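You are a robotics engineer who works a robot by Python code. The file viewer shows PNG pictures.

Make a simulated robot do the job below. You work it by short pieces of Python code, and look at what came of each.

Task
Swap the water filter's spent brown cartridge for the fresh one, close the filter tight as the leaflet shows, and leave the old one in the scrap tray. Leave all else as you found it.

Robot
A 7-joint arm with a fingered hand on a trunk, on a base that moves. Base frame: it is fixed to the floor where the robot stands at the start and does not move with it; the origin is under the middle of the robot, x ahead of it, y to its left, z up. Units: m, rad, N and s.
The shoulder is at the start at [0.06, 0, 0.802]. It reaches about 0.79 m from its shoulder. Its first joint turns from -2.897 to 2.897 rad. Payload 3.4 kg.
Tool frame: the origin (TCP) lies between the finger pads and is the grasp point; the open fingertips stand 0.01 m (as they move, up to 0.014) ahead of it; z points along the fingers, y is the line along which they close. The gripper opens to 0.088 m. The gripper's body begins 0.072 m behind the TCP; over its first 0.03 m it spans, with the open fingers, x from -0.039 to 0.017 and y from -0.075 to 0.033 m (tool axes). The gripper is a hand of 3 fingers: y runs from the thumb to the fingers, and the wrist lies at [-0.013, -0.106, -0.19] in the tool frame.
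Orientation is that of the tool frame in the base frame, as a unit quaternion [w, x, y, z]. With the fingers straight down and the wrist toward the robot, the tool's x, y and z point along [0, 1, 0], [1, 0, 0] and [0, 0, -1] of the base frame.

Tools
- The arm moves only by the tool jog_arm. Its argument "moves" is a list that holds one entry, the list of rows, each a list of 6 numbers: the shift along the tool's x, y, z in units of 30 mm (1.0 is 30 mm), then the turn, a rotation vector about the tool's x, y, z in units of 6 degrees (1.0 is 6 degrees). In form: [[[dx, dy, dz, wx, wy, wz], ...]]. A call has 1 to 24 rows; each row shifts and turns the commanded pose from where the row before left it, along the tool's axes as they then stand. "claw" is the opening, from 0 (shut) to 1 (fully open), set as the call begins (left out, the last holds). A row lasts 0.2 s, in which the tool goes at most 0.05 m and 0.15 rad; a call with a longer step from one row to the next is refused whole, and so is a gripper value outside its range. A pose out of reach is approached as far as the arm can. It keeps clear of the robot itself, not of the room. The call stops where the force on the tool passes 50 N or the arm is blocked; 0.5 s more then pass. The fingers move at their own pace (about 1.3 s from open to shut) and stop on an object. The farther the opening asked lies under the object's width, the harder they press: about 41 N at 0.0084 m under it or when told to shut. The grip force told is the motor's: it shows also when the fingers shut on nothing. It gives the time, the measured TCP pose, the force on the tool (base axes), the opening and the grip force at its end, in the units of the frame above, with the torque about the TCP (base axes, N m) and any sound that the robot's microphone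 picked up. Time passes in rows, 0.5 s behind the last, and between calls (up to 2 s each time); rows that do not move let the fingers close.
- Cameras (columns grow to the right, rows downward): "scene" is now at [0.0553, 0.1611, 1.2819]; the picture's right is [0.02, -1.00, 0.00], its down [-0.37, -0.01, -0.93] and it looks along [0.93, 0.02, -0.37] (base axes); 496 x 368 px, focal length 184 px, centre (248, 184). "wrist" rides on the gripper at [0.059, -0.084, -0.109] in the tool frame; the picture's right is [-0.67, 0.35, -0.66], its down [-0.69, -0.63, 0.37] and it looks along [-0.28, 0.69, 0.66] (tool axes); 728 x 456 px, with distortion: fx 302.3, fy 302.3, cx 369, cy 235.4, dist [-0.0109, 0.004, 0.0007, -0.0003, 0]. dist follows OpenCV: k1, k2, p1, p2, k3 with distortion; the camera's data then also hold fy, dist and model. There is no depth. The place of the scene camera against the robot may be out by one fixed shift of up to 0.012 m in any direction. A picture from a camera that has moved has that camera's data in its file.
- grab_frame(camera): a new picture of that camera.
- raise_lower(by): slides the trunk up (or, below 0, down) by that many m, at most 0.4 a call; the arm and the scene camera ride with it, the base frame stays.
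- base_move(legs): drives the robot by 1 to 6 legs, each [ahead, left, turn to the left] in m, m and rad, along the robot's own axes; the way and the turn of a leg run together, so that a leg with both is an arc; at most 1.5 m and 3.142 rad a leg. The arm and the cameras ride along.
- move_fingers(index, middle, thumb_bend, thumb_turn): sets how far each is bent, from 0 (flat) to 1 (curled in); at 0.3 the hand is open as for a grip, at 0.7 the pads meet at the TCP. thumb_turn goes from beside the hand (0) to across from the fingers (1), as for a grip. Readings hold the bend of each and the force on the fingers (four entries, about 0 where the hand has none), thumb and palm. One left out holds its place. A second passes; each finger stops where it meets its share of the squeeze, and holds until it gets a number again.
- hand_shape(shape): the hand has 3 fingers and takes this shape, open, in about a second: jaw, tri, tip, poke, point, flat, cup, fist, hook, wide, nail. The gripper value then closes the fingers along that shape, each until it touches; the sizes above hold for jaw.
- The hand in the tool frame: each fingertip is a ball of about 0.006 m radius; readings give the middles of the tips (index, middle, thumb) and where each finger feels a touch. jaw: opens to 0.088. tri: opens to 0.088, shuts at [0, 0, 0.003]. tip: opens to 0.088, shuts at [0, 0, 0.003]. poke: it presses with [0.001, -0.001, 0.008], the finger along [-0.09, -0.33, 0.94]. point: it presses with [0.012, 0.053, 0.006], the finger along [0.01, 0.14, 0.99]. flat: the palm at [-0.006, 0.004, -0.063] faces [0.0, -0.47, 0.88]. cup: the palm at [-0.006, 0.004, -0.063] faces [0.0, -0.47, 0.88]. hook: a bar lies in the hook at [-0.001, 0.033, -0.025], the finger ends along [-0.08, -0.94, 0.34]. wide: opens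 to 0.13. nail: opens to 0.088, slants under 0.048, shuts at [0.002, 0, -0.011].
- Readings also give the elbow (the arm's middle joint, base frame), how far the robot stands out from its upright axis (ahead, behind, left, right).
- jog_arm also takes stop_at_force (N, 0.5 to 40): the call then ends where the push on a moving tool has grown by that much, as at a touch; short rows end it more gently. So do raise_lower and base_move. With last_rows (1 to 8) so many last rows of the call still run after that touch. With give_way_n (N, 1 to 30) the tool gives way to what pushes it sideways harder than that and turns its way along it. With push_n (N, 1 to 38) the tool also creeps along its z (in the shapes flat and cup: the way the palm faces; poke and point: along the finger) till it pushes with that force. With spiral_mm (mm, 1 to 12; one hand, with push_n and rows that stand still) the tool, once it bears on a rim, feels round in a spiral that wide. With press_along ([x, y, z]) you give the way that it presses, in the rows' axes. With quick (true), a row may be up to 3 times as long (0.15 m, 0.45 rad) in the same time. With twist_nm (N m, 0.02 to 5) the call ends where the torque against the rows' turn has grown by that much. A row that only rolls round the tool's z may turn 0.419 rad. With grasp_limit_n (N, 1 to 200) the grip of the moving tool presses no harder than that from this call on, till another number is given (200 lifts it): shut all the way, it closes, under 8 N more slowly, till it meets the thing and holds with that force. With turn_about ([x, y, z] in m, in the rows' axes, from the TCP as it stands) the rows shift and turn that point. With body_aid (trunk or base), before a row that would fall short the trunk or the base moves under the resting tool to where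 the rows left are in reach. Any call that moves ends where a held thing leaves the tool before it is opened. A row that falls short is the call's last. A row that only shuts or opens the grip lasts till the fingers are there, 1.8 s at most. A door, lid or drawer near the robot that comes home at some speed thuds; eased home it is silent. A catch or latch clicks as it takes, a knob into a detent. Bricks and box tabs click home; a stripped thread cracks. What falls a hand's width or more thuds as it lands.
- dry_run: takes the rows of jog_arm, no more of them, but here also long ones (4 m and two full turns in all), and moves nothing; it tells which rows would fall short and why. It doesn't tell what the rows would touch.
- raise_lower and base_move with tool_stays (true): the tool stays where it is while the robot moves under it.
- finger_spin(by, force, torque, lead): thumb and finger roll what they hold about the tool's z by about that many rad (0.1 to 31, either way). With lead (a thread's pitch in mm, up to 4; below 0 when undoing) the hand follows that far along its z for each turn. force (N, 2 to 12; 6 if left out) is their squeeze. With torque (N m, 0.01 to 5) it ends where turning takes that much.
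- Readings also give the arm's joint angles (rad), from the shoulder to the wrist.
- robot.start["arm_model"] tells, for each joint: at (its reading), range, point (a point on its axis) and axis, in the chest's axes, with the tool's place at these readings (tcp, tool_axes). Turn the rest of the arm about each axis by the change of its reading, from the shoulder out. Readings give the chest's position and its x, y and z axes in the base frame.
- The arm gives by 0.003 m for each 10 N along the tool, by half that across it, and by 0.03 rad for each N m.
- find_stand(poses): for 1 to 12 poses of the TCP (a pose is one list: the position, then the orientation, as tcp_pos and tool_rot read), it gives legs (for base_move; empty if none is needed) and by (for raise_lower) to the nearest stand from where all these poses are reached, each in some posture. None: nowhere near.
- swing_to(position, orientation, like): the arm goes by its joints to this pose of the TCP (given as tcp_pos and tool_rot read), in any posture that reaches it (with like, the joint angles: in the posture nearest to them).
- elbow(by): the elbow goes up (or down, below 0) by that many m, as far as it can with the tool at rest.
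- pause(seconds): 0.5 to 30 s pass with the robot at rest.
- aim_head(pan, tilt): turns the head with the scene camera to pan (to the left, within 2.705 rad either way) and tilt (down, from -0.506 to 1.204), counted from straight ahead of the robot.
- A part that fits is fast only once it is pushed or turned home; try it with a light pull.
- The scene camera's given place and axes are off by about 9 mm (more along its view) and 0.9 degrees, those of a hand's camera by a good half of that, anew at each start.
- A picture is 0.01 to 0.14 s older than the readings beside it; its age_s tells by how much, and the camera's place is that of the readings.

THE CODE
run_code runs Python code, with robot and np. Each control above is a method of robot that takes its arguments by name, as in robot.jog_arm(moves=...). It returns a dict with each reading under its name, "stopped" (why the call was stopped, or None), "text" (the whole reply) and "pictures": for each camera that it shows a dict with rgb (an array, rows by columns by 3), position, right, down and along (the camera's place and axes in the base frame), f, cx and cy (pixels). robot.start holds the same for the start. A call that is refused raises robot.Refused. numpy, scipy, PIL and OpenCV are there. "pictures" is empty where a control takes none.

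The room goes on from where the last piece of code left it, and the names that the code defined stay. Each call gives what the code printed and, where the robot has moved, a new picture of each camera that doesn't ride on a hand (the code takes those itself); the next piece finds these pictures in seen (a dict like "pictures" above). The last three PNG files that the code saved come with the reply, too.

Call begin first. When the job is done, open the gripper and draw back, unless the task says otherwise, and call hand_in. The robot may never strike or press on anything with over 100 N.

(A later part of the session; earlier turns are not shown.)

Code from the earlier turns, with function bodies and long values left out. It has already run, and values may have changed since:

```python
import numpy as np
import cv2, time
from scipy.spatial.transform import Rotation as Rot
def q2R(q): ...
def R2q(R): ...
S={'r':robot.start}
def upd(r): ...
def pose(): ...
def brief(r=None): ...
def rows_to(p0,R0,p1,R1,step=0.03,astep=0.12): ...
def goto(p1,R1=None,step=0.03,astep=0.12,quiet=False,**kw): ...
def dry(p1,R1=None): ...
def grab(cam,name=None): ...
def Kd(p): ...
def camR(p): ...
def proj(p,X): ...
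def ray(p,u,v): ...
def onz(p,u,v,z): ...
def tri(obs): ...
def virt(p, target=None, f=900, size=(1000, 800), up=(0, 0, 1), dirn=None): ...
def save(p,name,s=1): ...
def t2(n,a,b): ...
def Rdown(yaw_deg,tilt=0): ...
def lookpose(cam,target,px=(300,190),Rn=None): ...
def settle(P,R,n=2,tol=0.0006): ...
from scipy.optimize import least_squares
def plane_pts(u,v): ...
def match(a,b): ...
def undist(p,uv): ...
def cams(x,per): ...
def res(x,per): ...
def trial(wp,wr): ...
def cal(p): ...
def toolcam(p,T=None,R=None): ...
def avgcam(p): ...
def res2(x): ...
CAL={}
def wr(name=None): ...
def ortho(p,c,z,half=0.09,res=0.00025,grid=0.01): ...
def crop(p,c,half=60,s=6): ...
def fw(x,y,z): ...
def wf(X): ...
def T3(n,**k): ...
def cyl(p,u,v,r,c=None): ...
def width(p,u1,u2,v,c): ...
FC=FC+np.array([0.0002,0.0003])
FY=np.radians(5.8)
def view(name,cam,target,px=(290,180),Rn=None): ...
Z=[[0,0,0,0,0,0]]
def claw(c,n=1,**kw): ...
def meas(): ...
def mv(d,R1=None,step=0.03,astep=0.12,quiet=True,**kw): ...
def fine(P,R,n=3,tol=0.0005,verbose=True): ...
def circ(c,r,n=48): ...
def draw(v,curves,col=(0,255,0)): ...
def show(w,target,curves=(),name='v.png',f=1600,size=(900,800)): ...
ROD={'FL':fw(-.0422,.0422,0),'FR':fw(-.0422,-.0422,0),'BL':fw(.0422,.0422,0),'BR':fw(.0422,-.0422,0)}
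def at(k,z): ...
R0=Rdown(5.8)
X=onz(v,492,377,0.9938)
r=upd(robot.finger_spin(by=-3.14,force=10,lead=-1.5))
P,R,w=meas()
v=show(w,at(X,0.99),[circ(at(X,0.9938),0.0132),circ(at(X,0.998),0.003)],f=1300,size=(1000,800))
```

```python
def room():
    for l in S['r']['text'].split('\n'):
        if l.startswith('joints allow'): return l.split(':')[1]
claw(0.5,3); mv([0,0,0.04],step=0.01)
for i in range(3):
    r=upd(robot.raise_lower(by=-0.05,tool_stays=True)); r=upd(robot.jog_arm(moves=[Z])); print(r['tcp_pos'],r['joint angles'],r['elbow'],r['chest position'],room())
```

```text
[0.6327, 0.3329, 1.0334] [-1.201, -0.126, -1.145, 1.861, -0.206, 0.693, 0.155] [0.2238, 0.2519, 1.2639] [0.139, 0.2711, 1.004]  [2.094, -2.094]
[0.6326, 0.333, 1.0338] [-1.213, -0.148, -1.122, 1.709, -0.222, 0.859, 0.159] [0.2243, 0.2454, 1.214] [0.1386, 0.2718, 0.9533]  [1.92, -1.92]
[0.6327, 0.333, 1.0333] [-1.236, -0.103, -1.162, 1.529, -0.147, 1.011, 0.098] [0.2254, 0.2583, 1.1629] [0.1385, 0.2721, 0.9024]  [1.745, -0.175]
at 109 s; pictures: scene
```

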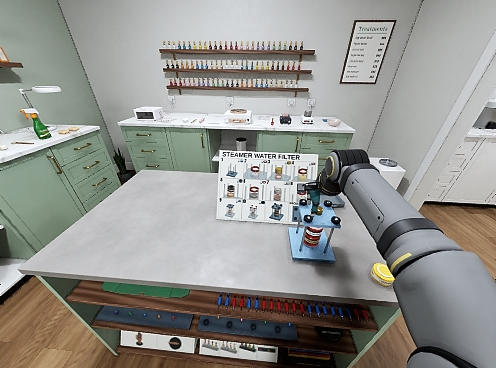

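```python
r=upd(robot.raise_lower(by=0.03,tool_stays=True))
ROD['FL']=np.array([0.6320,0.3336,0])
w=fine(at('FL',1.01),R0,n=1)
r=goto(at('FL',0.9922),R0,step=0.007,stop_at_force=4)
P,R,w=meas(); print(P.round(4))
v=show(w,at('FL',0.99),[circ(at('FL',0.9938),0.0132),circ(at('FL',0.998),0.003)],f=1300,size=(1000,800))
```

```text
fine 1 err mm [ 0.5 -0.  -2. ] mrad [ 3.7  1.6 -2.4]
t 112.1 stop None pos [0.6321, 0.3335, 0.9922] q [0.002, 0.67, 0.742, -0.001] F [-0.9, 0.1, 0.9] M [0.01, 0.0, 0.02] gap 0.0431 gf 0.1 J [-1.187, -0.143, -1.107, 1.772, -0.225, 0.796, 0.154]
   > joints allow a turn about the tool's z of: [2.094, -1.92]
[0.6328 0.3339 0.9914]
at 112 s; pictures: scene, v.png
```

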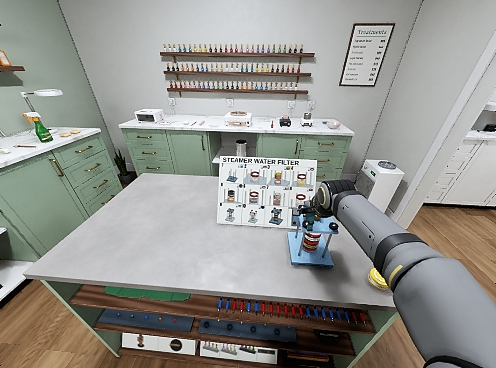

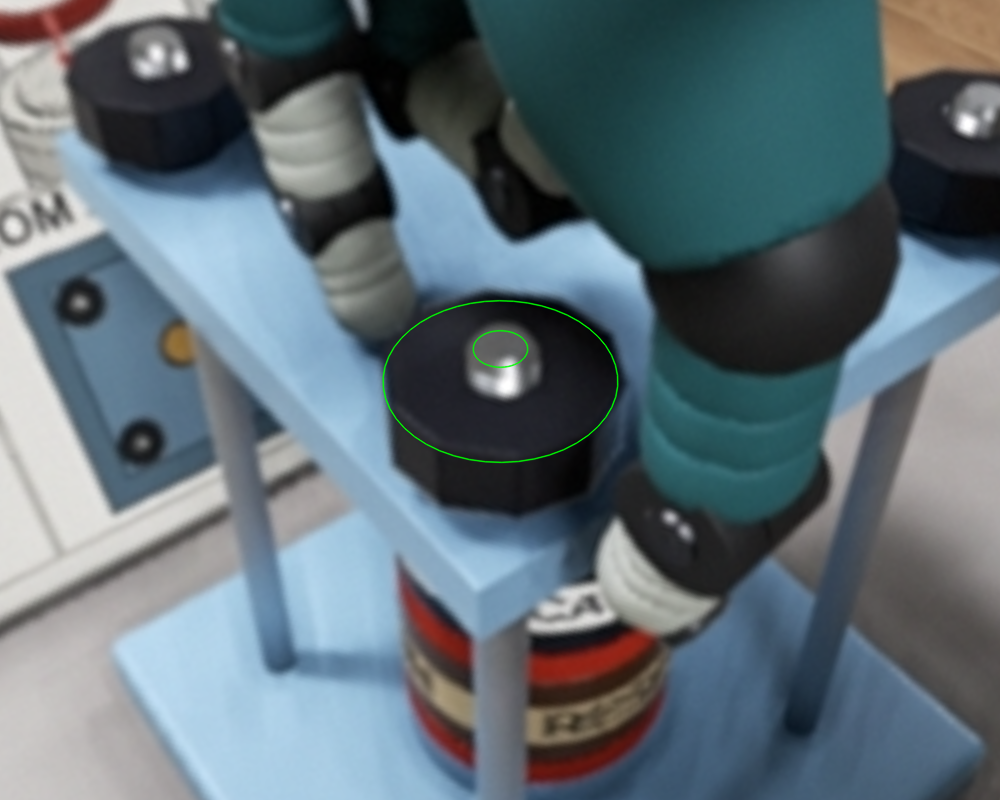

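```python
r=upd(robot.finger_spin(by=-3.14,force=10,lead=-1.5)); brief(); print(r['fingertips'])
P,R,w=meas(); print(P.round(4))
v=show(w,at('FL',0.99),[circ(at('FL',0.9938),0.0132),circ(at('FL',0.998),0.003)],f=1300,size=(1000,800))
```

```text
t 155.0 stop the grip shut on nothing pos [0.6225, 0.3418, 0.9982] q [-0.003, 0.869, 0.496, 0.004] F [-7.5, 5.1, 7.9] M [0.03, 0.07, -0.03] gap 0.0077 gf 0.0 J [-0.864, -0.009, -0.663, 1.696, -0.541, 1.056, 1.023]
   > mean force: [6.8, 3.54, -0.4]
   > touch: [[0.0027, -0.0038, -0.001], -, -]
   > fingers rolled: -1.187
   > strokes: 2
   > stopped: the grip shut on nothing
[[0.0028, -0.0048, -0.0029], [-0.0072, -0.0033, -0.0401], [0.0103, 0.0036, -0.0017]]
[0.6224 0.3419 0.998 ]
at 155 s; pictures: scene, v.png
```

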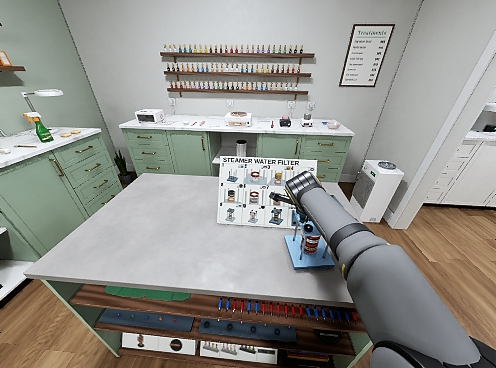

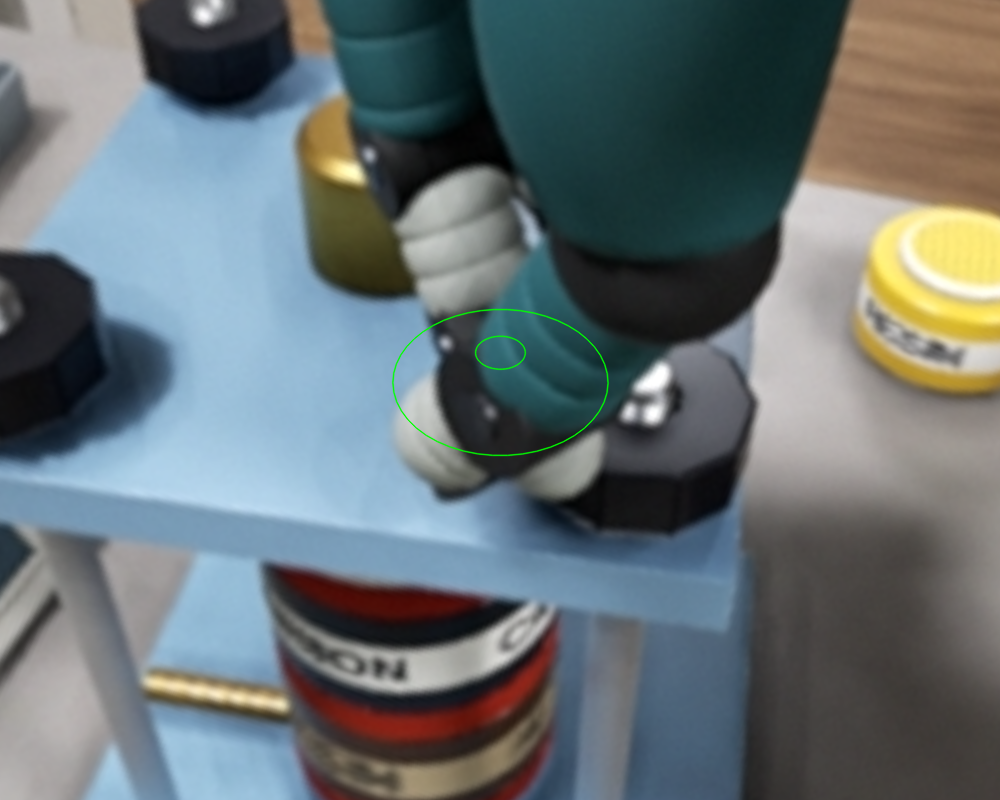

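```python
r=upd(robot.pause(seconds=1)); print(r['text'])
r=mv([0,0,0.03],step=0.005,quiet=False)
claw(0.5,3)
goto(at('FL',1.05),R0,quiet=True)
P,R,w=meas(); print(P.round(4))
def sq(h,z): return np.array([fw(a*h,b*h,z) for a,b in [(1,1),(1,-1),(-1,-1),(-1,1),(1,1)]])
v=show(w,fw(0,0,0.95),[circ(at(k,0.9938),0.0132) for k in ROD]+[sq(0.056,0.9795),sq(0.0715,0.838)],f=1100,size=(1200,1100))
```

```text
time_s: 156.3
tcp_pos: [0.6246, 0.3413, 0.9987]
tool_rot: [-0.003, 0.869, 0.495, 0.004]
ft_force: [-4.6, 4.1, 11.2]
mean force: [-4.41, 3.34, 8.95]
moment: [0.04, 0.08, 0.0]
finger_gap: 0.0
finger_force: 3.4
shape: tip
bend: [0.75, 0.93, 0.8, 0.99]
finger forces: [26.2, 0.0, 0.0, 0.1, 0.1, 0.0]
fingertips: [[0.0027, -0.0067, -0.0026], [-0.0072, -0.0033, -0.0401], [0.0114, 0.0032, -0.0002]]
touch: [[0.0033, -0.0036, -0.0013], -, -]
joint angles: [-0.864, -0.009, -0.665, 1.693, -0.541, 1.056, 1.021]
elbow: [0.2267, 0.2852, 1.1914]
trunk travel left (down, up): [-0.402, 0.188]
robot x, y, heading: [0.1364, 0.271, 0.111]
stands out: [0.526, 0.275, 0.279, 0.278]
chest position: [0.1365, 0.2728, 0.9289]
chest axes: [[0.9939, 0.1105, 0.0018], [-0.1105, 0.9939, -0.0013], [-0.0019, 0.0011, 1.0]]
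head pan, tilt: [0.101, 0.55]
t 158.0 stop None pos [0.6248, 0.3386, 1.0239] q [-0.003, 0.869, 0.495, 0.003] F [0.2, 0.1, -0.3] M [-0.01, 0.01, 0.0] gap 0.0 gf 6.5 J [-0.853, -0.005, -0.661, 1.606, -0.517, 1.127, 0.969]
   > joints allow a turn about the tool's z of: [1.222, -2.269]
[0.6333 0.3324 1.0505]
at 161 s; pictures: scene, v.png
```

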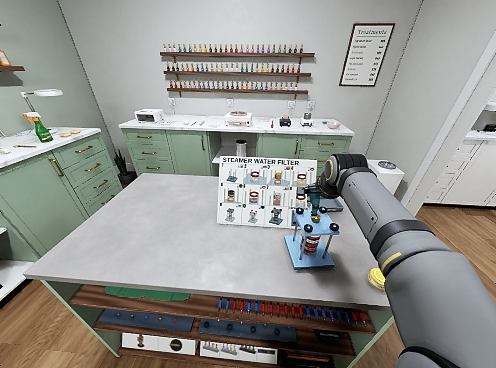

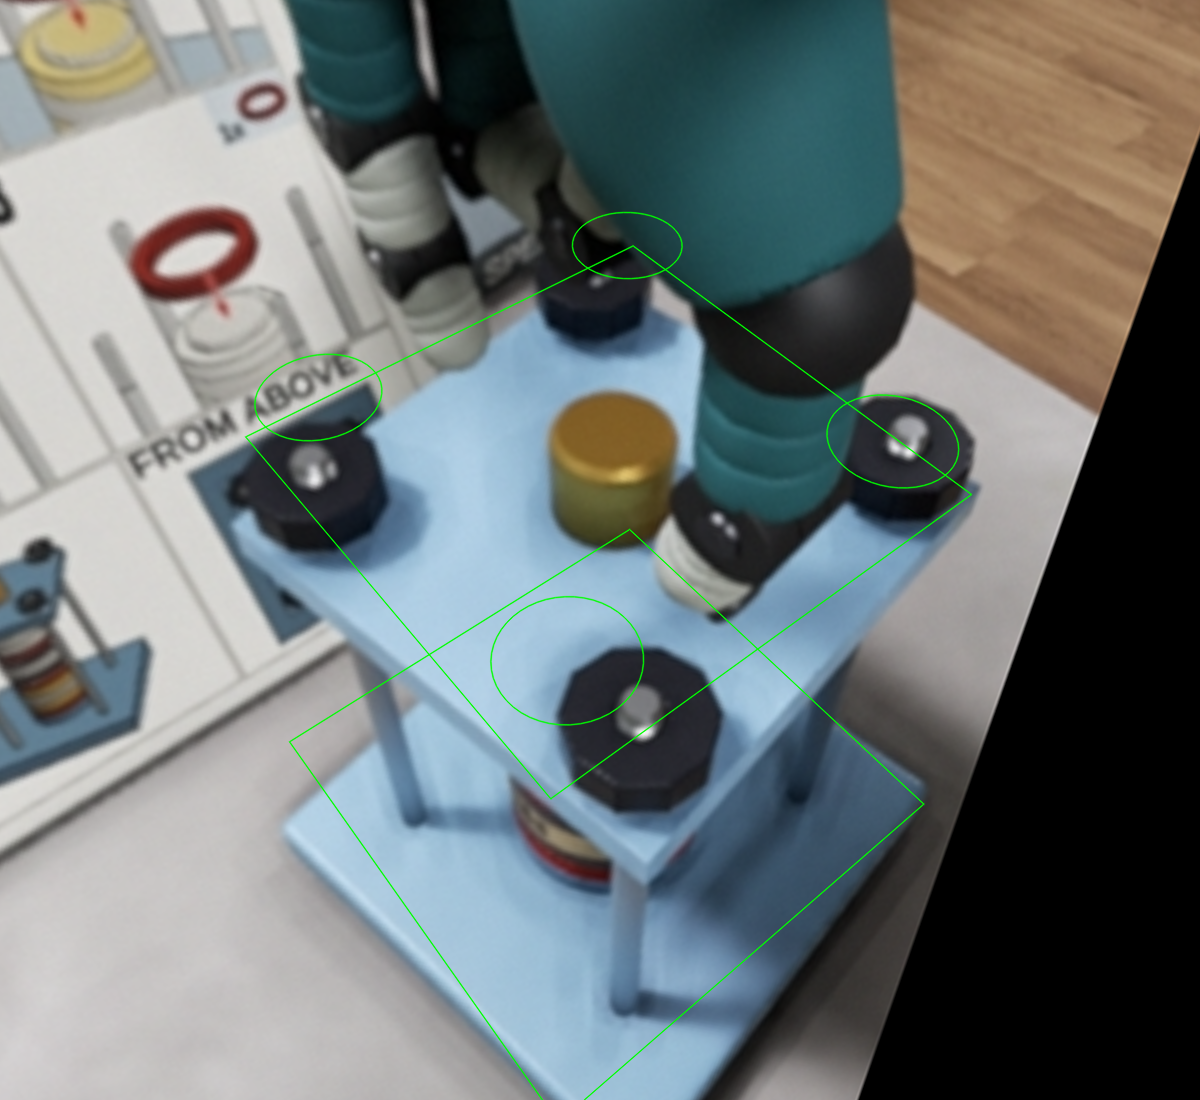

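```python
from scipy.ndimage import map_coordinates, gaussian_filter
def chan(p,kind):
    im=p['rgb'].astype(float)
    if kind=='blue': c=(im[...,2]-im[...,0])/(im.sum(2)/3+30)*100
    elif kind=='dark': c=-im.mean(2)
    elif kind=='yellow': c=((im[...,0]+im[...,1])/2-im[...,2])/(im.sum(2)/3+30)*100
    elif kind=='red': c=(im[...,0]-im[...,1])/(im.sum(2)/3+30)*100
    elif kind=='light': c=im.mean(2)
    return gaussian_filter(c,0.6)
def edges(p,C,X,Xout,rng=5,thr=3,mask=None):
    # X model pts, Xout pts slightly outside; returns idx, image pts, normals. Edge: channel falls going outward
    u=proj(p,X); n=Xout
    s=np.arange(-rng,rng+0.01,0.25)
    pts=u[:,None,:]+s[None,:,None]*n[:,None,:]
    val=map_coordinates(C,[pts[...,1],pts[...,0]],order=1,mode='nearest')
    g=-(val[:,4:]-val[:,:-4]); sc=s[2:-2]
    k=g.argmax(1); gm=g.max(1)
    ok=(gm>thr)&(k>1)&(k<len(sc)-2)&(u[:,0]>6)&(u[:,0]<p['rgb'].shape[1]-6)&(u[:,1]>6)&(u[:,1]<p['rgb'].shape[0]-6)
    wgt=np.clip(g-0.7*gm[:,None],0,None)*(np.abs(sc[None]-sc[k][:,None])<1.6)
    off=(wgt*sc).sum(1)/(wgt.sum(1)+1e-9)
    return ok,u+off[:,None]*n
DIM=dict(hb=0.0715,zb1=0.838,zb0=0.823,hl=0.056,zl1=0.9795,zl0=0.970)
def boxsil(p,pp,h,z0,z1,n=30):
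    # silhouette edges of a square plate; returns list of (side, top?) samples
    out=[];cp=p['position']
    for k in range(4):
        a=pp[2]+k*np.pi/2; nrm=np.array([np.cos(a),np.sin(a),0]); 
        front=(cp-np.array([pp[0],pp[1],0])-h*nrm)@nrm>0
        out.append((k,front))
    return out
def boxpts(pp,h,z0,z1,sides,n=30):
    X=[];T=[];Nn=[]
    for k,front in sides:
        a=pp[2]+k*np.pi/2; nrm=np.array([np.cos(a),np.sin(a),0]); t=np.array([-np.sin(a),np.cos(a),0])
        s=np.linspace(-0.88,0.88,n)*h
        X.append(np.array([pp[0],pp[1],(z0 if front else z1)+pp[3]])+h*nrm+s[:,None]*t); T.append(np.tile(t,(n,1))); Nn.append(np.tile(nrm if not front else np.array([0,0,-1.]),(n,1)))
    return np.vstack(X),np.vstack(T),np.vstack(Nn)
def imnorm(p,X,T,Nn):
    u=proj(p,X); t=proj(p,X+1e-3*T)-u; t/=np.linalg.norm(t,axis=1)[:,None]; n=np.c_[t[:,1],-t[:,0]]
    sg=np.sign(((proj(p,X+1e-3*Nn)-u)*n).sum(1)); return n*sg[:,None]
def fitfilter(views,pp0,lid=True,dims=False,rngs=(10,5,3,2.5),zs=0.0005,verbose=True):
    keys=list(DIM); x=np.r_[pp0[:3],0,[DIM[k] for k in keys]]
    Cs=[chan(p,'blue') for p in views]
    def model(x,sd):
        d=dict(zip(keys,x[4:])); o=[boxpts(x[:4],d['hb'],d['zb0'],d['zb1'],sd[0])]
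        if lid: o.append(boxpts(x[:4],d['hl'],d['zl0'],d['zl1'],sd[1]))
        return [np.vstack(a) for a in zip(*o)]
    for rng in rngs:
        obs=[]
        for p,C in zip(views,Cs):
            sd=(boxsil(p,x,DIM['hb'],0,0),boxsil(p,x,DIM['hl'],0,0)); X,T,Nn=model(x,sd); n=imnorm(p,X,T,Nn)
            ok,u=edges(p,C,X,n,rng,thr=6); obs.append((p,sd,ok,u,n))
        def f(y):
            xx=y if dims else np.r_[y,x[4:]]
            return np.concatenate([((proj(p,model(xx,sd)[0])-u)*n).sum(1)[ok] for p,sd,ok,u,n in obs]+[[xx[3]/(1e-6 if dims else zs)*1.0]])
        s=least_squares(f,x if dims else x[:4],loss='cauchy',f_scale=max(0.4,rng/6),x_scale=0.001)
        x=s.x if dims else np.r_[s.x,x[4:]]
    if verbose: print('filter',x[:2].round(4),'yaw',np.degrees(x[2]).round(2),'dz',(x[3]*1000).round(1),'n',len(s.fun),'inl',(np.abs(s.fun)<0.7).sum())
    return x
x=fitfilter([CAL[n] for n in ['c2','c3','c4','c5','c6','c7','c8','c9','c11']],[*FC,FY],dims=True,rngs=(4,3,2.5)); print(x[4:].round(4))
DIM=dict(zip(DIM,x[4:])); F_ORIG=x[:3].copy()
for n in ['c2','c3','c4','c5','c6','c7','c8','c9','c11']: fitfilter([CAL[n]],F_ORIG,rngs=(4,3))
g=[onz(v,*uv,0.998) for uv in [(638,703),(909,430),(309,459)]]; print(g)
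c=(g[1]+g[2])/2; d=g[2]-g[0]
x=fitfilter([w],[c[0],c[1],np.arctan2(d[1],d[0])])
```

```text
filter [0.6788 0.2966] yaw 6.92 dz -0.0 n 1169 inl 1008
[0.0729 0.8358 0.8238 0.0558 0.9802 0.9693]
filter [0.6789 0.2965] yaw 7.0 dz -0.7 n 136 inl 114
filter [0.6774 0.2964] yaw 6.89 dz 0.4 n 132 inl 103
filter [0.6793 0.2964] yaw 6.88 dz -0.5 n 155 inl 138
filter [0.6786 0.2969] yaw 6.9 dz 0.4 n 174 inl 146
filter [0.6789 0.2965] yaw 6.95 dz 0.1 n 152 inl 137
filter [0.6786 0.2969] yaw 7.0 dz 0.4 n 121 inl 103
filter [0.6794 0.2963] yaw 6.74 dz -1.1 n 121 inl 109
filter [0.6789 0.2967] yaw 6.91 dz 0.1 n 96 inl 74
filter [0.6788 0.2968] yaw 6.82 dz 0.1 n 114 inl 103
[array([0.61575001, 0.32990659, 0.998     ]), array([0.6383307 , 0.24919362, 0.998     ]), array([0.69607961, 0.352748  , 0.998     ])]
filter [0.6684 0.3001] yaw 15.93 dz -0.6 n 118 inl 98
at 161 s; pictures: none, as the robot has not moved
```

```python
def setF(x):
    global FC,FY,ROD
    FC=np.array(x[:2]); FY=x[2]
    ROD={'FL':fw(-.0422,.0422,0),'FR':fw(-.0422,-.0422,0),'BL':fw(.0422,.0422,0),'BR':fw(.0422,-.0422,0)}
setF(x)
def yaw_of(R): return np.degrees(np.arctan2(R[1,1],R[0,1]))
upd(robot.hand_shape(shape='tri')); claw(0.5,2)
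fine(at('FL',1.04),R0,n=2)
def spinrows(deg,per=0.08,dz=0):
    n=int(np.ceil(abs(np.radians(deg))/per-1e-6)); return [[0,0,-dz/n/0.03,0,0,-deg/n/6]]*n
t0=time.time()
for d in [-25,-25,25,25,25,25,25,-25,-25,-25]:
    r=upd(robot.jog_arm(moves=[spinrows(d)])); P,R,w=meas()
    print(r['time_s'],round(yaw_of(R),1),((P-at('FL',1.04))*1000).round(1),(R[:2,2]*1000).round(0),r['joint angles'],room())
print(time.time()-t0)
```

```text
fine 2 err mm [-0.6  0.6  0.8] mrad [ 1.5 -3.7  0.7]
167.8 -18.9 [-1.   0.9 -0.8] [-2. -2.] [-0.744, -0.098, -0.574, 1.637, -0.459, 1.073, 0.712]  [1.396, -2.094]
169.5 -44.1 [-0.1  0.3 -0.3] [1. 0.] [-0.733, 0.038, -0.525, 1.515, -0.565, 1.307, 1.161]  [1.047, -2.443]
171.1 -19.0 [-0.1  0.6 -0.3] [ 1. -7.] [-0.716, -0.098, -0.545, 1.641, -0.464, 1.073, 0.717]  [1.396, -2.094]
172.8 5.6 [ 0.  -0.2 -0.2] [ 3. -6.] [-0.848, -0.164, -0.764, 1.67, -0.194, 0.946, 0.124]  [1.92, -1.571]
174.6 30.9 [0.1 0.3 0.8] [ 2. -6.] [-0.935, -0.079, -1.025, 1.592, 0.281, 1.04, -0.611]  [2.269, -1.222]
176.3 56.0 [-0.5  0.4 -0.2] [-0. -8.] [-0.709, 0.201, -1.089, 1.424, 0.784, 1.408, -1.265]  [2.793, -0.698]
178.1 80.9 [1.2 0.7 0.1] [ 0. -6.] [-0.389, 0.426, -0.932, 1.166, 0.986, 1.784, -1.637]  [3.142, -0.349]
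179.9 56.0 [ 0.7  1.1 -0.3] [-5. -4.] [-0.703, 0.22, -1.1, 1.414, 0.805, 1.424, -1.271]  [2.793, -0.698]
181.7 30.9 [-0.1  0.8 -0.4] [-3. -3.] [-0.953, -0.079, -1.044, 1.59, 0.283, 1.04, -0.611]  [2.269, -1.222]
183.5 5.7 [0.2 0.2 0.3] [-3. -1.] [-0.838, -0.155, -0.761, 1.665, -0.175, 0.951, 0.112]  [1.92, -1.571]
45.89075493812561
at 184 s; pictures: scene
```

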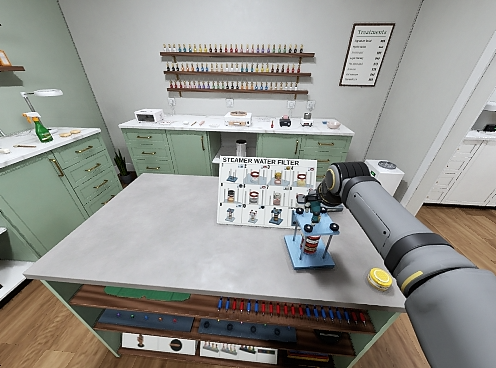

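```python
CMD=[at('FL',1.04)+np.array([0,0.0005,-0.0001]),Rot.from_rotvec([0.004,0,0]).as_matrix()@Rdown(5.8)]
def blend(g):
    p,R=pose(); CMD[0]=CMD[0]+g*(p-CMD[0]); CMD[1]=Rot.from_rotvec(g*Rot.from_matrix(R@CMD[1].T).as_rotvec()).as_matrix()@CMD[1]
def jog(rows,g=0.2,**kw):
    for i in range(0,len(rows),24):
        part=rows[i:i+24]
        r=upd(robot.jog_arm(moves=[[[float(a) for a in x] for x in part]],**kw))
        for x in part:
            CMD[0]=CMD[0]+CMD[1]@np.array(x[:3])*0.03; CMD[1]=CMD[1]@Rot.from_rotvec(np.array(x[3:])*np.radians(6)).as_matrix()
        if r['stopped'] or np.linalg.norm(pose()[0]-CMD[0])>0.005 or 'push_n' in kw or 'give_way_n' in kw:
            if not r['stopped'] and 'push_n' not in kw and 'give_way_n' not in kw: print('  !! off cmd by',((pose()[0]-CMD[0])*1000).round(1))
            blend(1)
        else: blend(g)
        if r['stopped']: break
    return r
def go(P,R=None,step=0.03,astep=0.12,pre=0,post=0,**kw):
    R=CMD[1] if R is None else R
    r=jog(Z*pre+rows_to(CMD[0],CMD[1],P,R,step,astep)+Z*post,**kw)
    if r['stopped']: print('  STOP',r['stopped'],r['tcp_pos'],r['ft_force'])
    return r
def up(d,**kw): return go(CMD[0]+[0,0,d],**kw)
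def claw(c,n=1,**kw): return jog(Z*n,g=0,claw=float(c),**kw)
def line(r,key):
    for l in r['text'].split('\n'):
        if l.startswith(key): return l.split(':',1)[1]
def st(tag=''):
    r=S['r']; p,R=pose()
    print(tag,'t',r['time_s'],r['stopped'] or '','p',r['tcp_pos'],'yaw %.1f'%yaw_of(R),'F',line(r,'mean force') or r['ft_force'],'M',r['moment'],'gap',r['finger_gap'],'ff',[r['finger forces'][i] for i in (0,1,4)],*( [l for l in r['text'].split('\n') if 'sound' in l or 'heard' in l]))
go(at('FL',1.02),Rdown(-10)); claw(0.42,1)
w=wr(); x=fitfilter([w],[*FC,FY],rngs=(5,3,2.5))
go(at('FL',0.9925),step=0.007,stop_at_force=4); st()
t0=time.time(); r=claw(0,1,grasp_limit_n=12); st(); print(time.time()-t0); jog(Z*4,g=0); st(); print(S['r']['fingertips'],line(S['r'],'touch'))
w=wr(); x=fitfilter([w],[*FC,FY],rngs=(5,3,2.5))
v=show(w,at('FL',0.99),[circ(at('FL',0.9938),0.0132),circ(at('FL',0.998),0.003)],f=1000,size=(700,550))
```

```text
filter [0.6688 0.2995] yaw 15.96 dz -0.0 n 106 inl 97
 t 187.2  p [0.6158, 0.3288, 0.9917] yaw -9.8 F [-1.1, -0.5, 0.0] M [0.01, 0.0, -0.02] gap 0.0376 ff [0.0, 0.0, 0.0]
 t 188.8  p [0.6159, 0.3288, 0.9916] yaw -9.8 F  [0.31, -0.01, 0.01] M [0.02, -0.05, -0.07] gap 0.0209 ff [5.8, 5.6, 10.5]
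5.800008058547974
 t 189.7  p [0.6159, 0.3288, 0.9916] yaw -9.8 F  [0.47, -0.27, -0.15] M [0.02, -0.01, -0.05] gap 0.0209 ff [5.7, 5.7, 10.6]
[[0.0074, 0.0151, 0.0042], [-0.0068, 0.0149, 0.0032], [0.0009, -0.0175, 0.0014]]  [[0.007, 0.0118, 0.0041], [-0.0061, 0.0113, 0.0026], [-0.0004, -0.0138, 0.002]]
filter [0.6685 0.2999] yaw 16.05 dz -0.8 n 111 inl 95
at 190 s; pictures: scene, v.png
```

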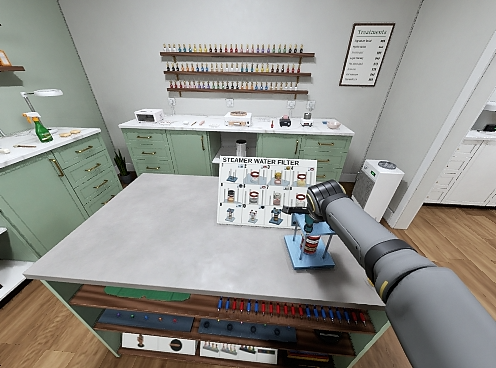

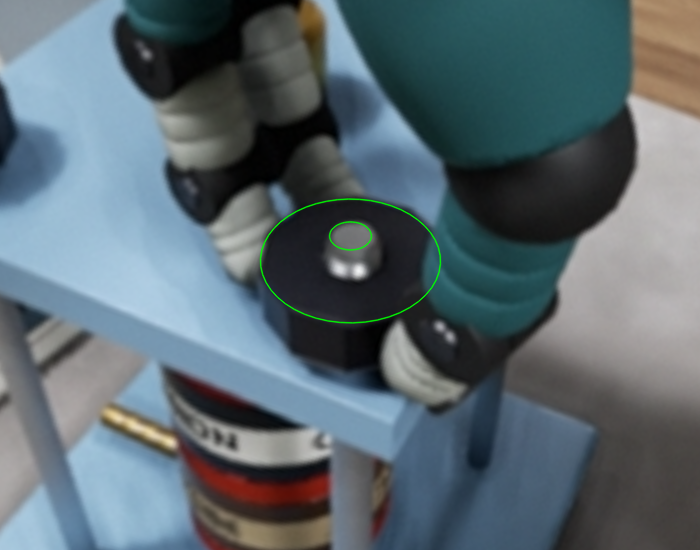

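```python
ims=[]
for d in [8,12,20,40]:
    r=jog(spinrows(d,0.05)+Z*3,twist_nm=0.35); st(d); print('    ',r['fingertips'])
    w=wr(); x=fitfilter([w],[*FC,FY],rngs=(5,3,2.5))
    ims.append(show(w,at('FL',0.99),[circ(at('FL',0.9938),0.0132)],name=None,f=900,size=(500,400))['ov'])
    if r['stopped'] or np.linalg.norm(x[:2]-FC)>0.003: break
save(np.hstack(ims),'m.png',0.8)
```

```text
8 t 191.0  p [0.6167, 0.328, 0.9919] yaw -2.1 F  [0.61, -1.8, 0.7] M [0.01, -0.02, -0.08] gap 0.0207 ff [6.6, 5.5, 9.8]
     [[0.0078, 0.0164, 0.0039], [-0.0075, 0.0139, 0.0038], [0.0017, -0.0177, 0.0014]]
filter [0.668  0.2999] yaw 15.84 dz -0.3 n 101 inl 87
12 t 192.9  p [0.6168, 0.3277, 0.9918] yaw 10.0 F  [1.84, -1.59, 0.44] M [0.02, -0.06, -0.18] gap 0.0193 ff [6.6, 7.3, 10.6]
     [[0.0078, 0.0164, 0.0039], [-0.0083, 0.0142, 0.0023], [0.0031, -0.0175, 0.0019]]
filter [0.669  0.2997] yaw 15.89 dz -0.0 n 119 inl 103
20 t 195.0  p [0.6175, 0.3257, 0.992] yaw 29.5 F  [4.86, -5.35, 0.27] M [-0.04, -0.01, -0.23] gap 0.0193 ff [8.5, 8.0, 8.9]
     [[0.007, 0.0163, 0.0039], [-0.0082, 0.013, 0.0032], [-0.0014, -0.0165, 0.0016]]
filter [0.6679 0.3   ] yaw 15.84 dz -0.5 n 121 inl 110
  !! off cmd by [ 5.2 -2.  -0.1]
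40 t 198.7  p [0.6218, 0.326, 0.992] yaw 69.6 F  [12.7, -2.36, 1.58] M [0.03, -0.08, -0.23] gap 0.0183 ff [9.9, 9.7, 6.5]
     [[0.007, 0.0178, 0.0043], [-0.0079, 0.0124, 0.0031], [-0.0021, -0.0154, 0.0021]]
filter [0.6683 0.3002] yaw 15.7 dz -0.6 n 66 inl 48
at 199 s; pictures: scene, m.png
```

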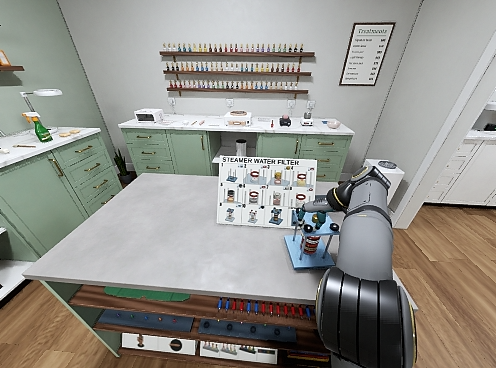

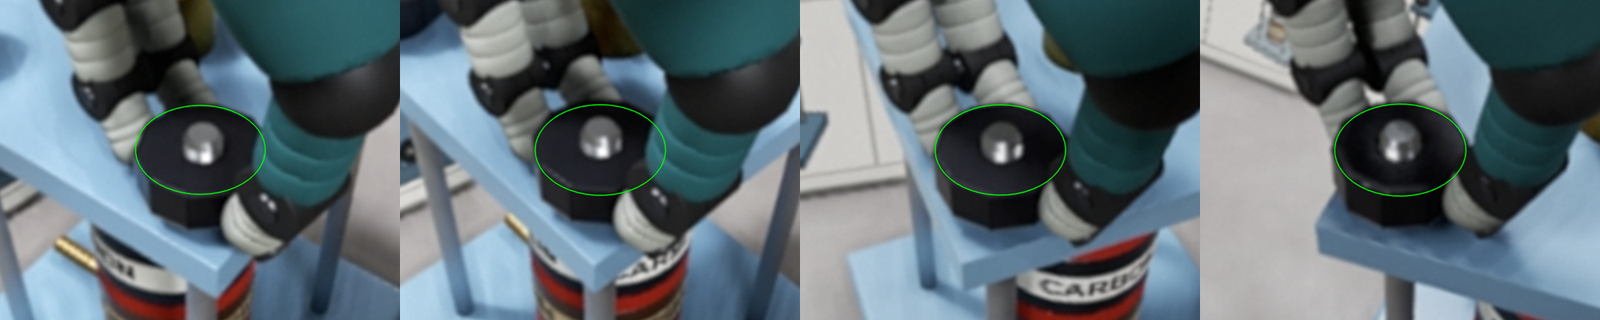

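```python
claw(0.45,1); jog(Z*2); st()
blend(1)
go(at('FL',0.9925),Rdown(5),step=0.002,astep=0.12); st()
def nutpic(k,z=0.9938): 
    w=wr(); x=fitfilter([w],[*FC,FY],rngs=(5,3,2.5))
    v=virt(w,at(k,z-0.004),f=1100,size=(450,400)); return np.clip((v['rgb']/255.)**0.5*255,0,255).astype(np.uint8),x
claw(0,1,grasp_limit_n=30); jog(Z*4,g=0); st(); print(S['r']['fingertips'])
ims=[nutpic('FL')[0]]
for d in [8,8,10]:
    r=jog(spinrows(d,0.04)+Z*3,g=0,twist_nm=0.5); st(d); print('    ',r['fingertips'])
    im,x=nutpic('FL'); ims.append(im)
    if r['stopped'] or np.linalg.norm(x[:2]-FC)>0.003 or np.linalg.norm(r['ft_force'])>8: break
save(np.hstack(ims),'m.png',0.9)
```

```text
t 201.9  p [0.6228, 0.3263, 0.9923] yaw 69.4 F  [-0.21, 0.11, -0.04] M [0.0, 0.07, 0.04] gap 0.039 ff [0.1, 0.0, 0.0]
  !! off cmd by [-6.6  1.9  1.2]
 t 204.5  p [0.6096, 0.331, 0.9937] yaw 5.8 F [0.0, -0.3, 0.3] M [-0.02, -0.01, -0.01] gap 0.0394 ff [0.0, 0.0, 0.1]
 t 207.8  p [0.6099, 0.3315, 0.9926] yaw 5.8 F  [-2.43, 0.13, -0.32] M [0.03, 0.01, 0.0] gap 0.0219 ff [11.8, 11.1, 26.7]
[[0.0083, 0.0199, 0.0024], [-0.009, 0.0229, 0.0029], [0.0, -0.01, 0.0016]]
filter [0.6686 0.3001] yaw 15.95 dz -0.8 n 120 inl 102
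8 t 209.5  p [0.61, 0.3314, 0.9925] yaw 13.8 F  [-1.38, -0.08, -0.2] M [-0.02, -0.01, -0.03] gap 0.0224 ff [9.4, 9.7, 17.6]
     [[0.0071, 0.0193, 0.0028], [-0.0064, 0.0225, 0.0023], [0.0, -0.0111, 0.0022]]
filter [0.6685 0.2998] yaw 15.94 dz -0.1 n 132 inl 116
8 t 211.0  p [0.609, 0.3322, 0.9923] yaw 21.6 F  [-2.3, 0.03, 0.35] M [-0.02, 0.0, -0.05] gap 0.0218 ff [10.4, 13.9, 25.7]
     [[0.0057, 0.0178, 0.0024], [-0.0073, 0.0221, 0.0033], [0.0018, -0.0094, 0.0017]]
filter [0.6686 0.3   ] yaw 15.83 dz -1.2 n 146 inl 130
10 t 212.7  p [0.6089, 0.3312, 0.9923] yaw 31.3 F  [-3.36, -0.36, -0.31] M [-0.01, -0.02, -0.22] gap 0.0216 ff [8.8, 16.0, 28.5]
     [[0.0073, 0.0174, 0.0018], [-0.0091, 0.0217, 0.0031], [0.0028, -0.0088, 0.002]]
filter [0.668  0.2999] yaw 15.93 dz -0.8 n 116 inl 100
at 213 s; pictures: scene, m.png
```

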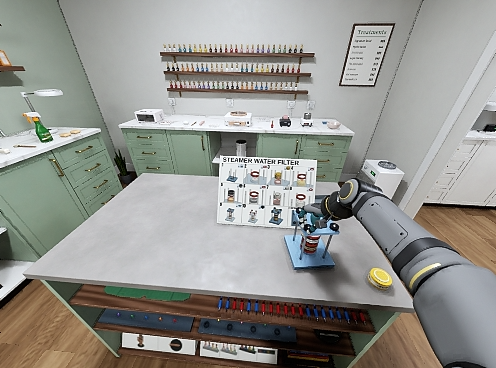

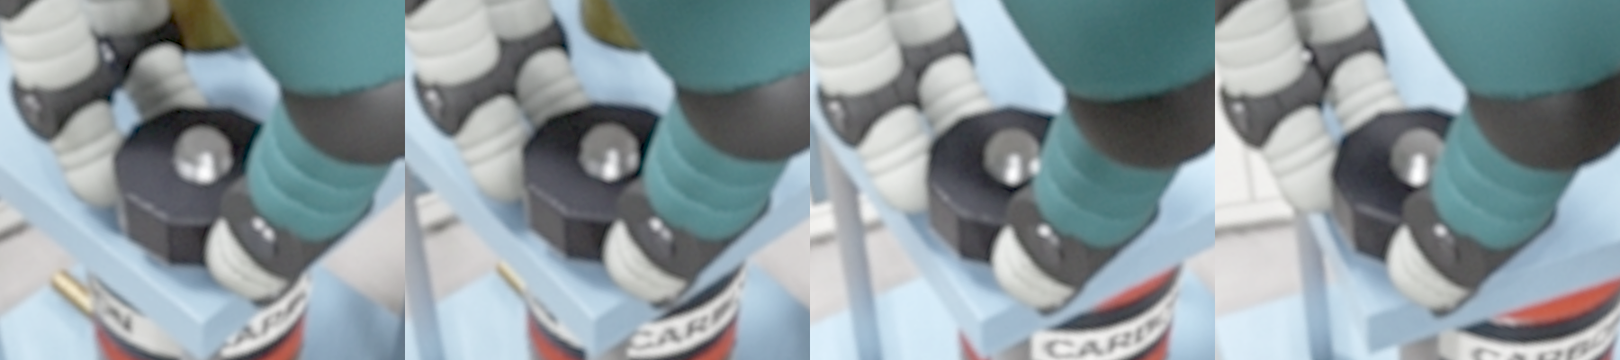

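```python
claw(0.5,1); st()
go(at('FL',0.9922),Rdown(5),step=0.002,astep=0.1); st()
claw(0,1,grasp_limit_n=30); jog(Z*4,g=0); st(); print(S['r']['fingertips'])
ims=[nutpic('FL')[0]]
for d in [12,8,10]:
    r=jog(spinrows(d,0.04)+Z*3,g=0,twist_nm=0.6); st(d); print('    ',r['fingertips'])
    im,x=nutpic('FL'); ims.append(im)
    if r['stopped'] or np.linalg.norm(x[:2]-FC)>0.003 or np.linalg.norm(r['ft_force'])>8: break
save(np.hstack(ims),'m.png',0.9)
```

```text
t 214.1  p [0.6101, 0.3316, 0.9929] yaw 31.8 F  [-1.03, 0.0, 0.29] M [-0.02, 0.0, 0.01] gap 0.045 ff [0.0, 0.0, 0.0]
 t 215.7  p [0.6159, 0.3286, 0.992] yaw 4.9 F [0.1, 0.1, 0.3] M [0.03, 0.01, -0.01] gap 0.044 ff [0.1, 0.0, 0.0]
 t 219.0  p [0.6159, 0.3284, 0.992] yaw 4.9 F  [0.25, 0.07, 0.02] M [-0.02, -0.03, -0.04] gap 0.0164 ff [13.0, 13.9, 26.6]
[[0.0113, 0.0141, 0.0027], [-0.0082, 0.0155, 0.0034], [0.0005, -0.015, 0.0024]]
filter [0.6685 0.2998] yaw 15.96 dz -0.6 n 117 inl 100
  !! off cmd by [-2.1  5.7 -1. ]
12 t 220.9  p [0.6141, 0.3347, 0.9912] yaw 17.6 F  [-0.47, 4.65, 2.18] M [0.03, -0.01, 0.15] gap 0.0164 ff [22.0, 19.3, 27.0]
     [[0.0063, 0.0123, 0.0022], [-0.0069, 0.0159, 0.0026], [0.0005, -0.015, 0.0024]]
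filter [0.6687 0.3   ] yaw 15.95 dz -0.5 n 128 inl 112
8 t 222.4  p [0.6137, 0.3331, 0.9904] yaw 25.3 F  [-0.79, 7.31, 1.89] M [0.05, 0.02, 0.01] gap 0.0164 ff [20.7, 17.8, 26.4]
     [[0.0061, 0.0138, 0.003], [-0.0069, 0.0159, 0.0026], [0.0026, -0.0161, 0.0015]]
filter [0.6675 0.3001] yaw 15.89 dz -0.6 n 129 inl 118
10 t 224.3  p [0.6133, 0.3335, 0.9921] yaw 35.3 F  [-5.24, 7.2, 0.33] M [0.0, -0.01, -0.03] gap 0.017 ff [10.8, 14.3, 28.3]
     [[0.0054, 0.0114, 0.0032], [-0.0103, 0.0153, 0.0041], [0.0026, -0.0161, 0.0015]]
filter [0.6675 0.3   ] yaw 15.88 dz 0.3 n 101 inl 85
at 224 s; pictures: scene, m.png
```

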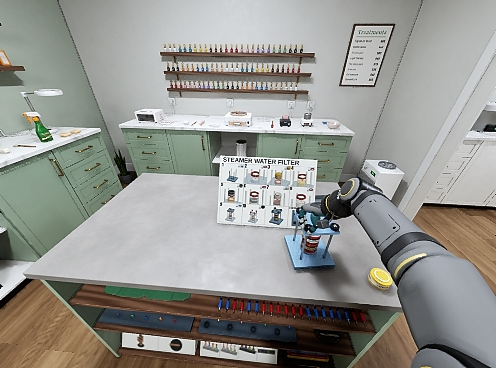

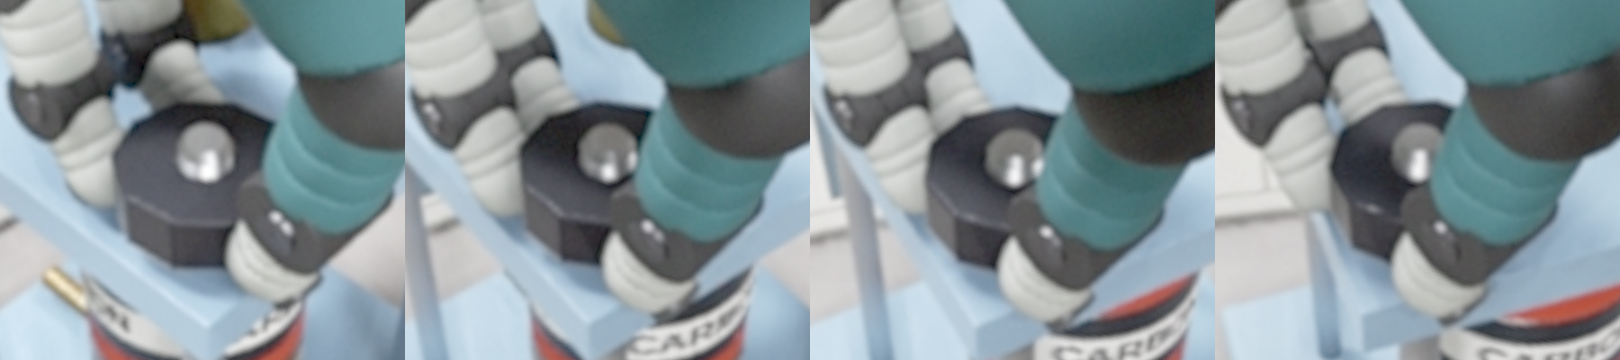

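```python
claw(0.55,1); st()
CMD[0]=at('FL',0.9922)
up(0.03,step=0.01); st()
go(at('FL',1.05),Rdown(16)); st()
w=wr('n1'); x=fitfilter([w],[*FC,FY],rngs=(5,3,2.5))
def gam(im,g=0.5): return np.clip((im/255.)**g*255,0,255).astype(np.uint8)
def orthoF(p,c,z,half,res,yaw):
    n=int(round(2*half/res)); gu,gv=np.meshgrid(np.arange(n),np.arange(n)); a=half-gv.ravel()*res; b=half-gu.ravel()*res
    X=np.c_[c[0]+np.cos(yaw)*a-np.sin(yaw)*b,c[1]+np.sin(yaw)*a+np.cos(yaw)*b,np.full(n*n,z)]
    uv=proj(p,X).astype(np.float32).reshape(n,n,2); return cv2.remap(p['rgb'],uv[...,0],uv[...,1],cv2.INTER_CUBIC)
def rod0(k):
    a,b={'FL':(-1,1),'FR':(-1,-1),'BL':(1,1),'BR':(1,-1)}[k]; c,s=np.cos(F_ORIG[2]),np.sin(F_ORIG[2])
    return F_ORIG[:2]+0.0422*np.array([c*a-s*b,s*a+c*b])
r1=[gam(orthoF(CAL['c11'],rod0(k),0.9938,0.02,0.000125,F_ORIG[2])) for k in ROD]
r2=[gam(orthoF(w,ROD[k],0.9938,0.02,0.000125,FY)) for k in ROD]
save(np.vstack([np.hstack(r1),np.hstack(r2)]),'m.png')
```

```text
t 226.3  p [0.6139, 0.333, 0.9913] yaw 35.3 F  [-1.91, 1.94, 0.49] M [0.0, 0.02, 0.0] gap 0.0482 ff [0.0, 0.1, 0.1]
 t 227.5  p [0.6148, 0.3308, 1.0217] yaw 35.3 F [1.0, -0.2, -0.1] M [0.0, 0.02, -0.02] gap 0.0482 ff [0.1, 0.1, 0.0]
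 t 228.9  p [0.6159, 0.3291, 1.0476] yaw 15.4 F [0.1, 0.3, -0.9] M [-0.03, 0.0, -0.03] gap 0.0482 ff [0.0, 0.1, 0.1]
filter [0.6689 0.2999] yaw 16.01 dz -2.3 n 108 inl 89
at 229 s; pictures: scene, m.png
```

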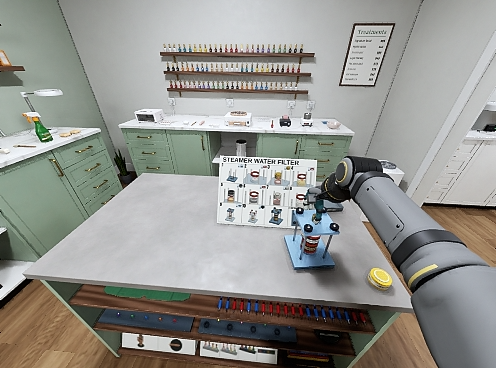

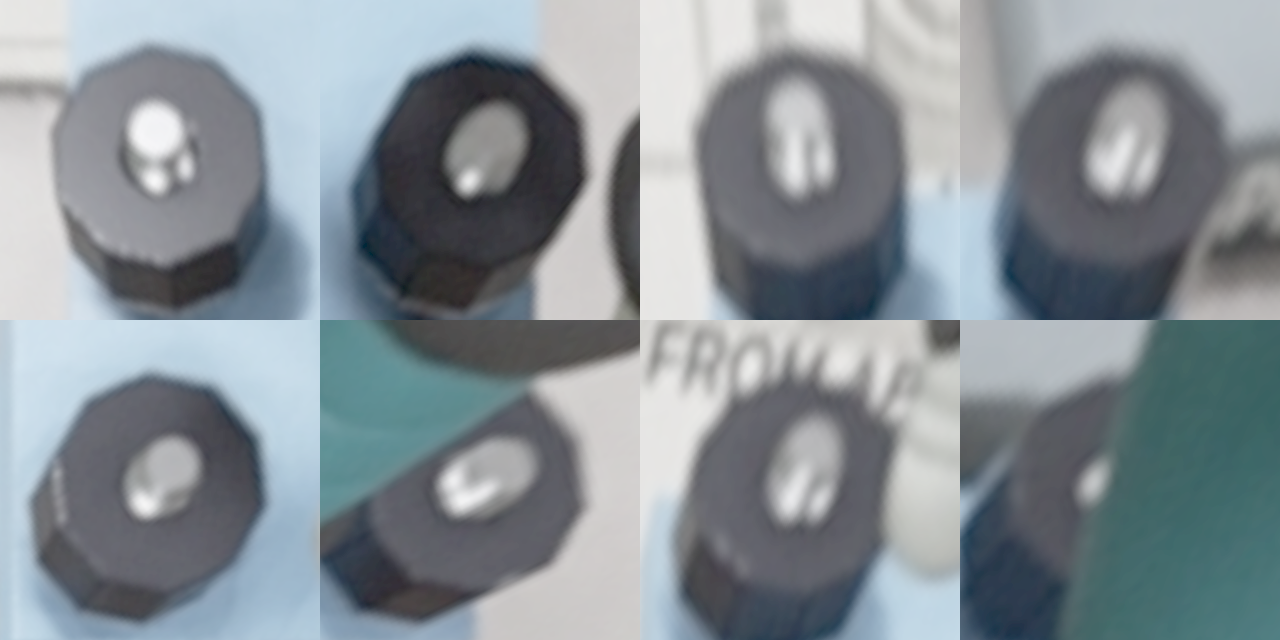

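```python
upd(robot.hand_shape(shape='tip')); claw(0.45,1)
go(at('FL',1.01),Rdown(2),step=0.02); go(at('FL',0.9922),step=0.005); st()
claw(0,1,grasp_limit_n=25); jog(Z*4,g=0); st(); print(S['r']['fingertips'])
def nutpic(k,z=0.9938):
    w=wr(); x=fitfilter([w],[*FC,FY],rngs=(5,3,2.5))
    return gam(orthoF(w,fw(*(wf(ROD[k])[:2]),0)+np.r_[x[:2]-FC,0],z+x[3],0.025,0.00016,FY)),x
ims=[nutpic('FL')[0]]
for d in [6,6,6,8]:
    r=jog(spinrows(d,0.04)+Z*3,g=0); st(d); print('    ',r['fingertips'])
    im,x=nutpic('FL'); ims.append(im)
    if r['stopped'] or np.linalg.norm(x[:2]-FC)>0.003 or np.linalg.norm(r['ft_force'])>8: break
save(np.hstack(ims),'m.png')
```

```text
t 233.7  p [0.615, 0.3298, 0.991] yaw 1.9 F [-0.2, -0.2, 0.1] M [-0.01, -0.02, 0.01] gap 0.0403 ff [0.0, 0.1, 0.1]
 t 236.8  p [0.6149, 0.33, 0.991] yaw 1.9 F  [-2.39, 2.25, -0.05] M [0.0, 0.02, 0.04] gap 0.02 ff [22.2, 0.1, 24.1]
[[0.0002, 0.0157, 0.0032], [-0.0072, -0.0034, -0.0487], [-0.0005, -0.0172, 0.0028]]
filter [0.6667 0.3005] yaw 15.84 dz -1.2 n 112 inl 98
6 t 238.1  p [0.6156, 0.3298, 0.9904] yaw 7.5 F  [-2.37, 2.03, 0.02] M [-0.02, 0.01, 0.02] gap 0.0201 ff [21.4, 0.0, 23.4]
     [[0.0002, 0.0157, 0.0032], [-0.0072, -0.0034, -0.0487], [0.0027, -0.0166, 0.0029]]
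filter [0.6687 0.3008] yaw 15.96 dz -1.4 n 121 inl 103
6 t 239.5  p [0.6159, 0.3296, 0.9902] yaw 13.5 F  [-4.73, 0.13, 0.03] M [-0.02, 0.03, -0.11] gap 0.0199 ff [21.1, 0.1, 25.9]
     [[0.0002, 0.0157, 0.0032], [-0.0068, -0.0015, -0.049], [0.0031, -0.0169, 0.0028]]
filter [0.668  0.3002] yaw 15.98 dz -0.9 n 122 inl 108
6 t 240.9  p [0.6174, 0.3276, 0.991] yaw 19.2 F  [-2.82, 1.08, 0.09] M [-0.02, -0.01, -0.25] gap 0.0198 ff [23.4, 0.1, 26.5]
     [[0.0002, 0.0157, 0.0032], [-0.0068, -0.0015, -0.049], [0.0035, -0.0169, 0.0022]]
filter [0.6688 0.2996] yaw 15.86 dz -0.3 n 133 inl 120
8 t 242.4  p [0.6152, 0.3327, 0.9913] yaw 27.5 F  [-5.74, 4.34, 0.03] M [0.03, -0.02, -0.2] gap 0.0196 ff [21.1, 0.1, 28.6]
     [[-0.0006, 0.0149, 0.0035], [-0.0068, -0.0015, -0.049], [0.0018, -0.016, 0.0024]]
filter [0.6687 0.3004] yaw 15.89 dz -0.6 n 119 inl 109
at 242 s; pictures: scene, m.png
```

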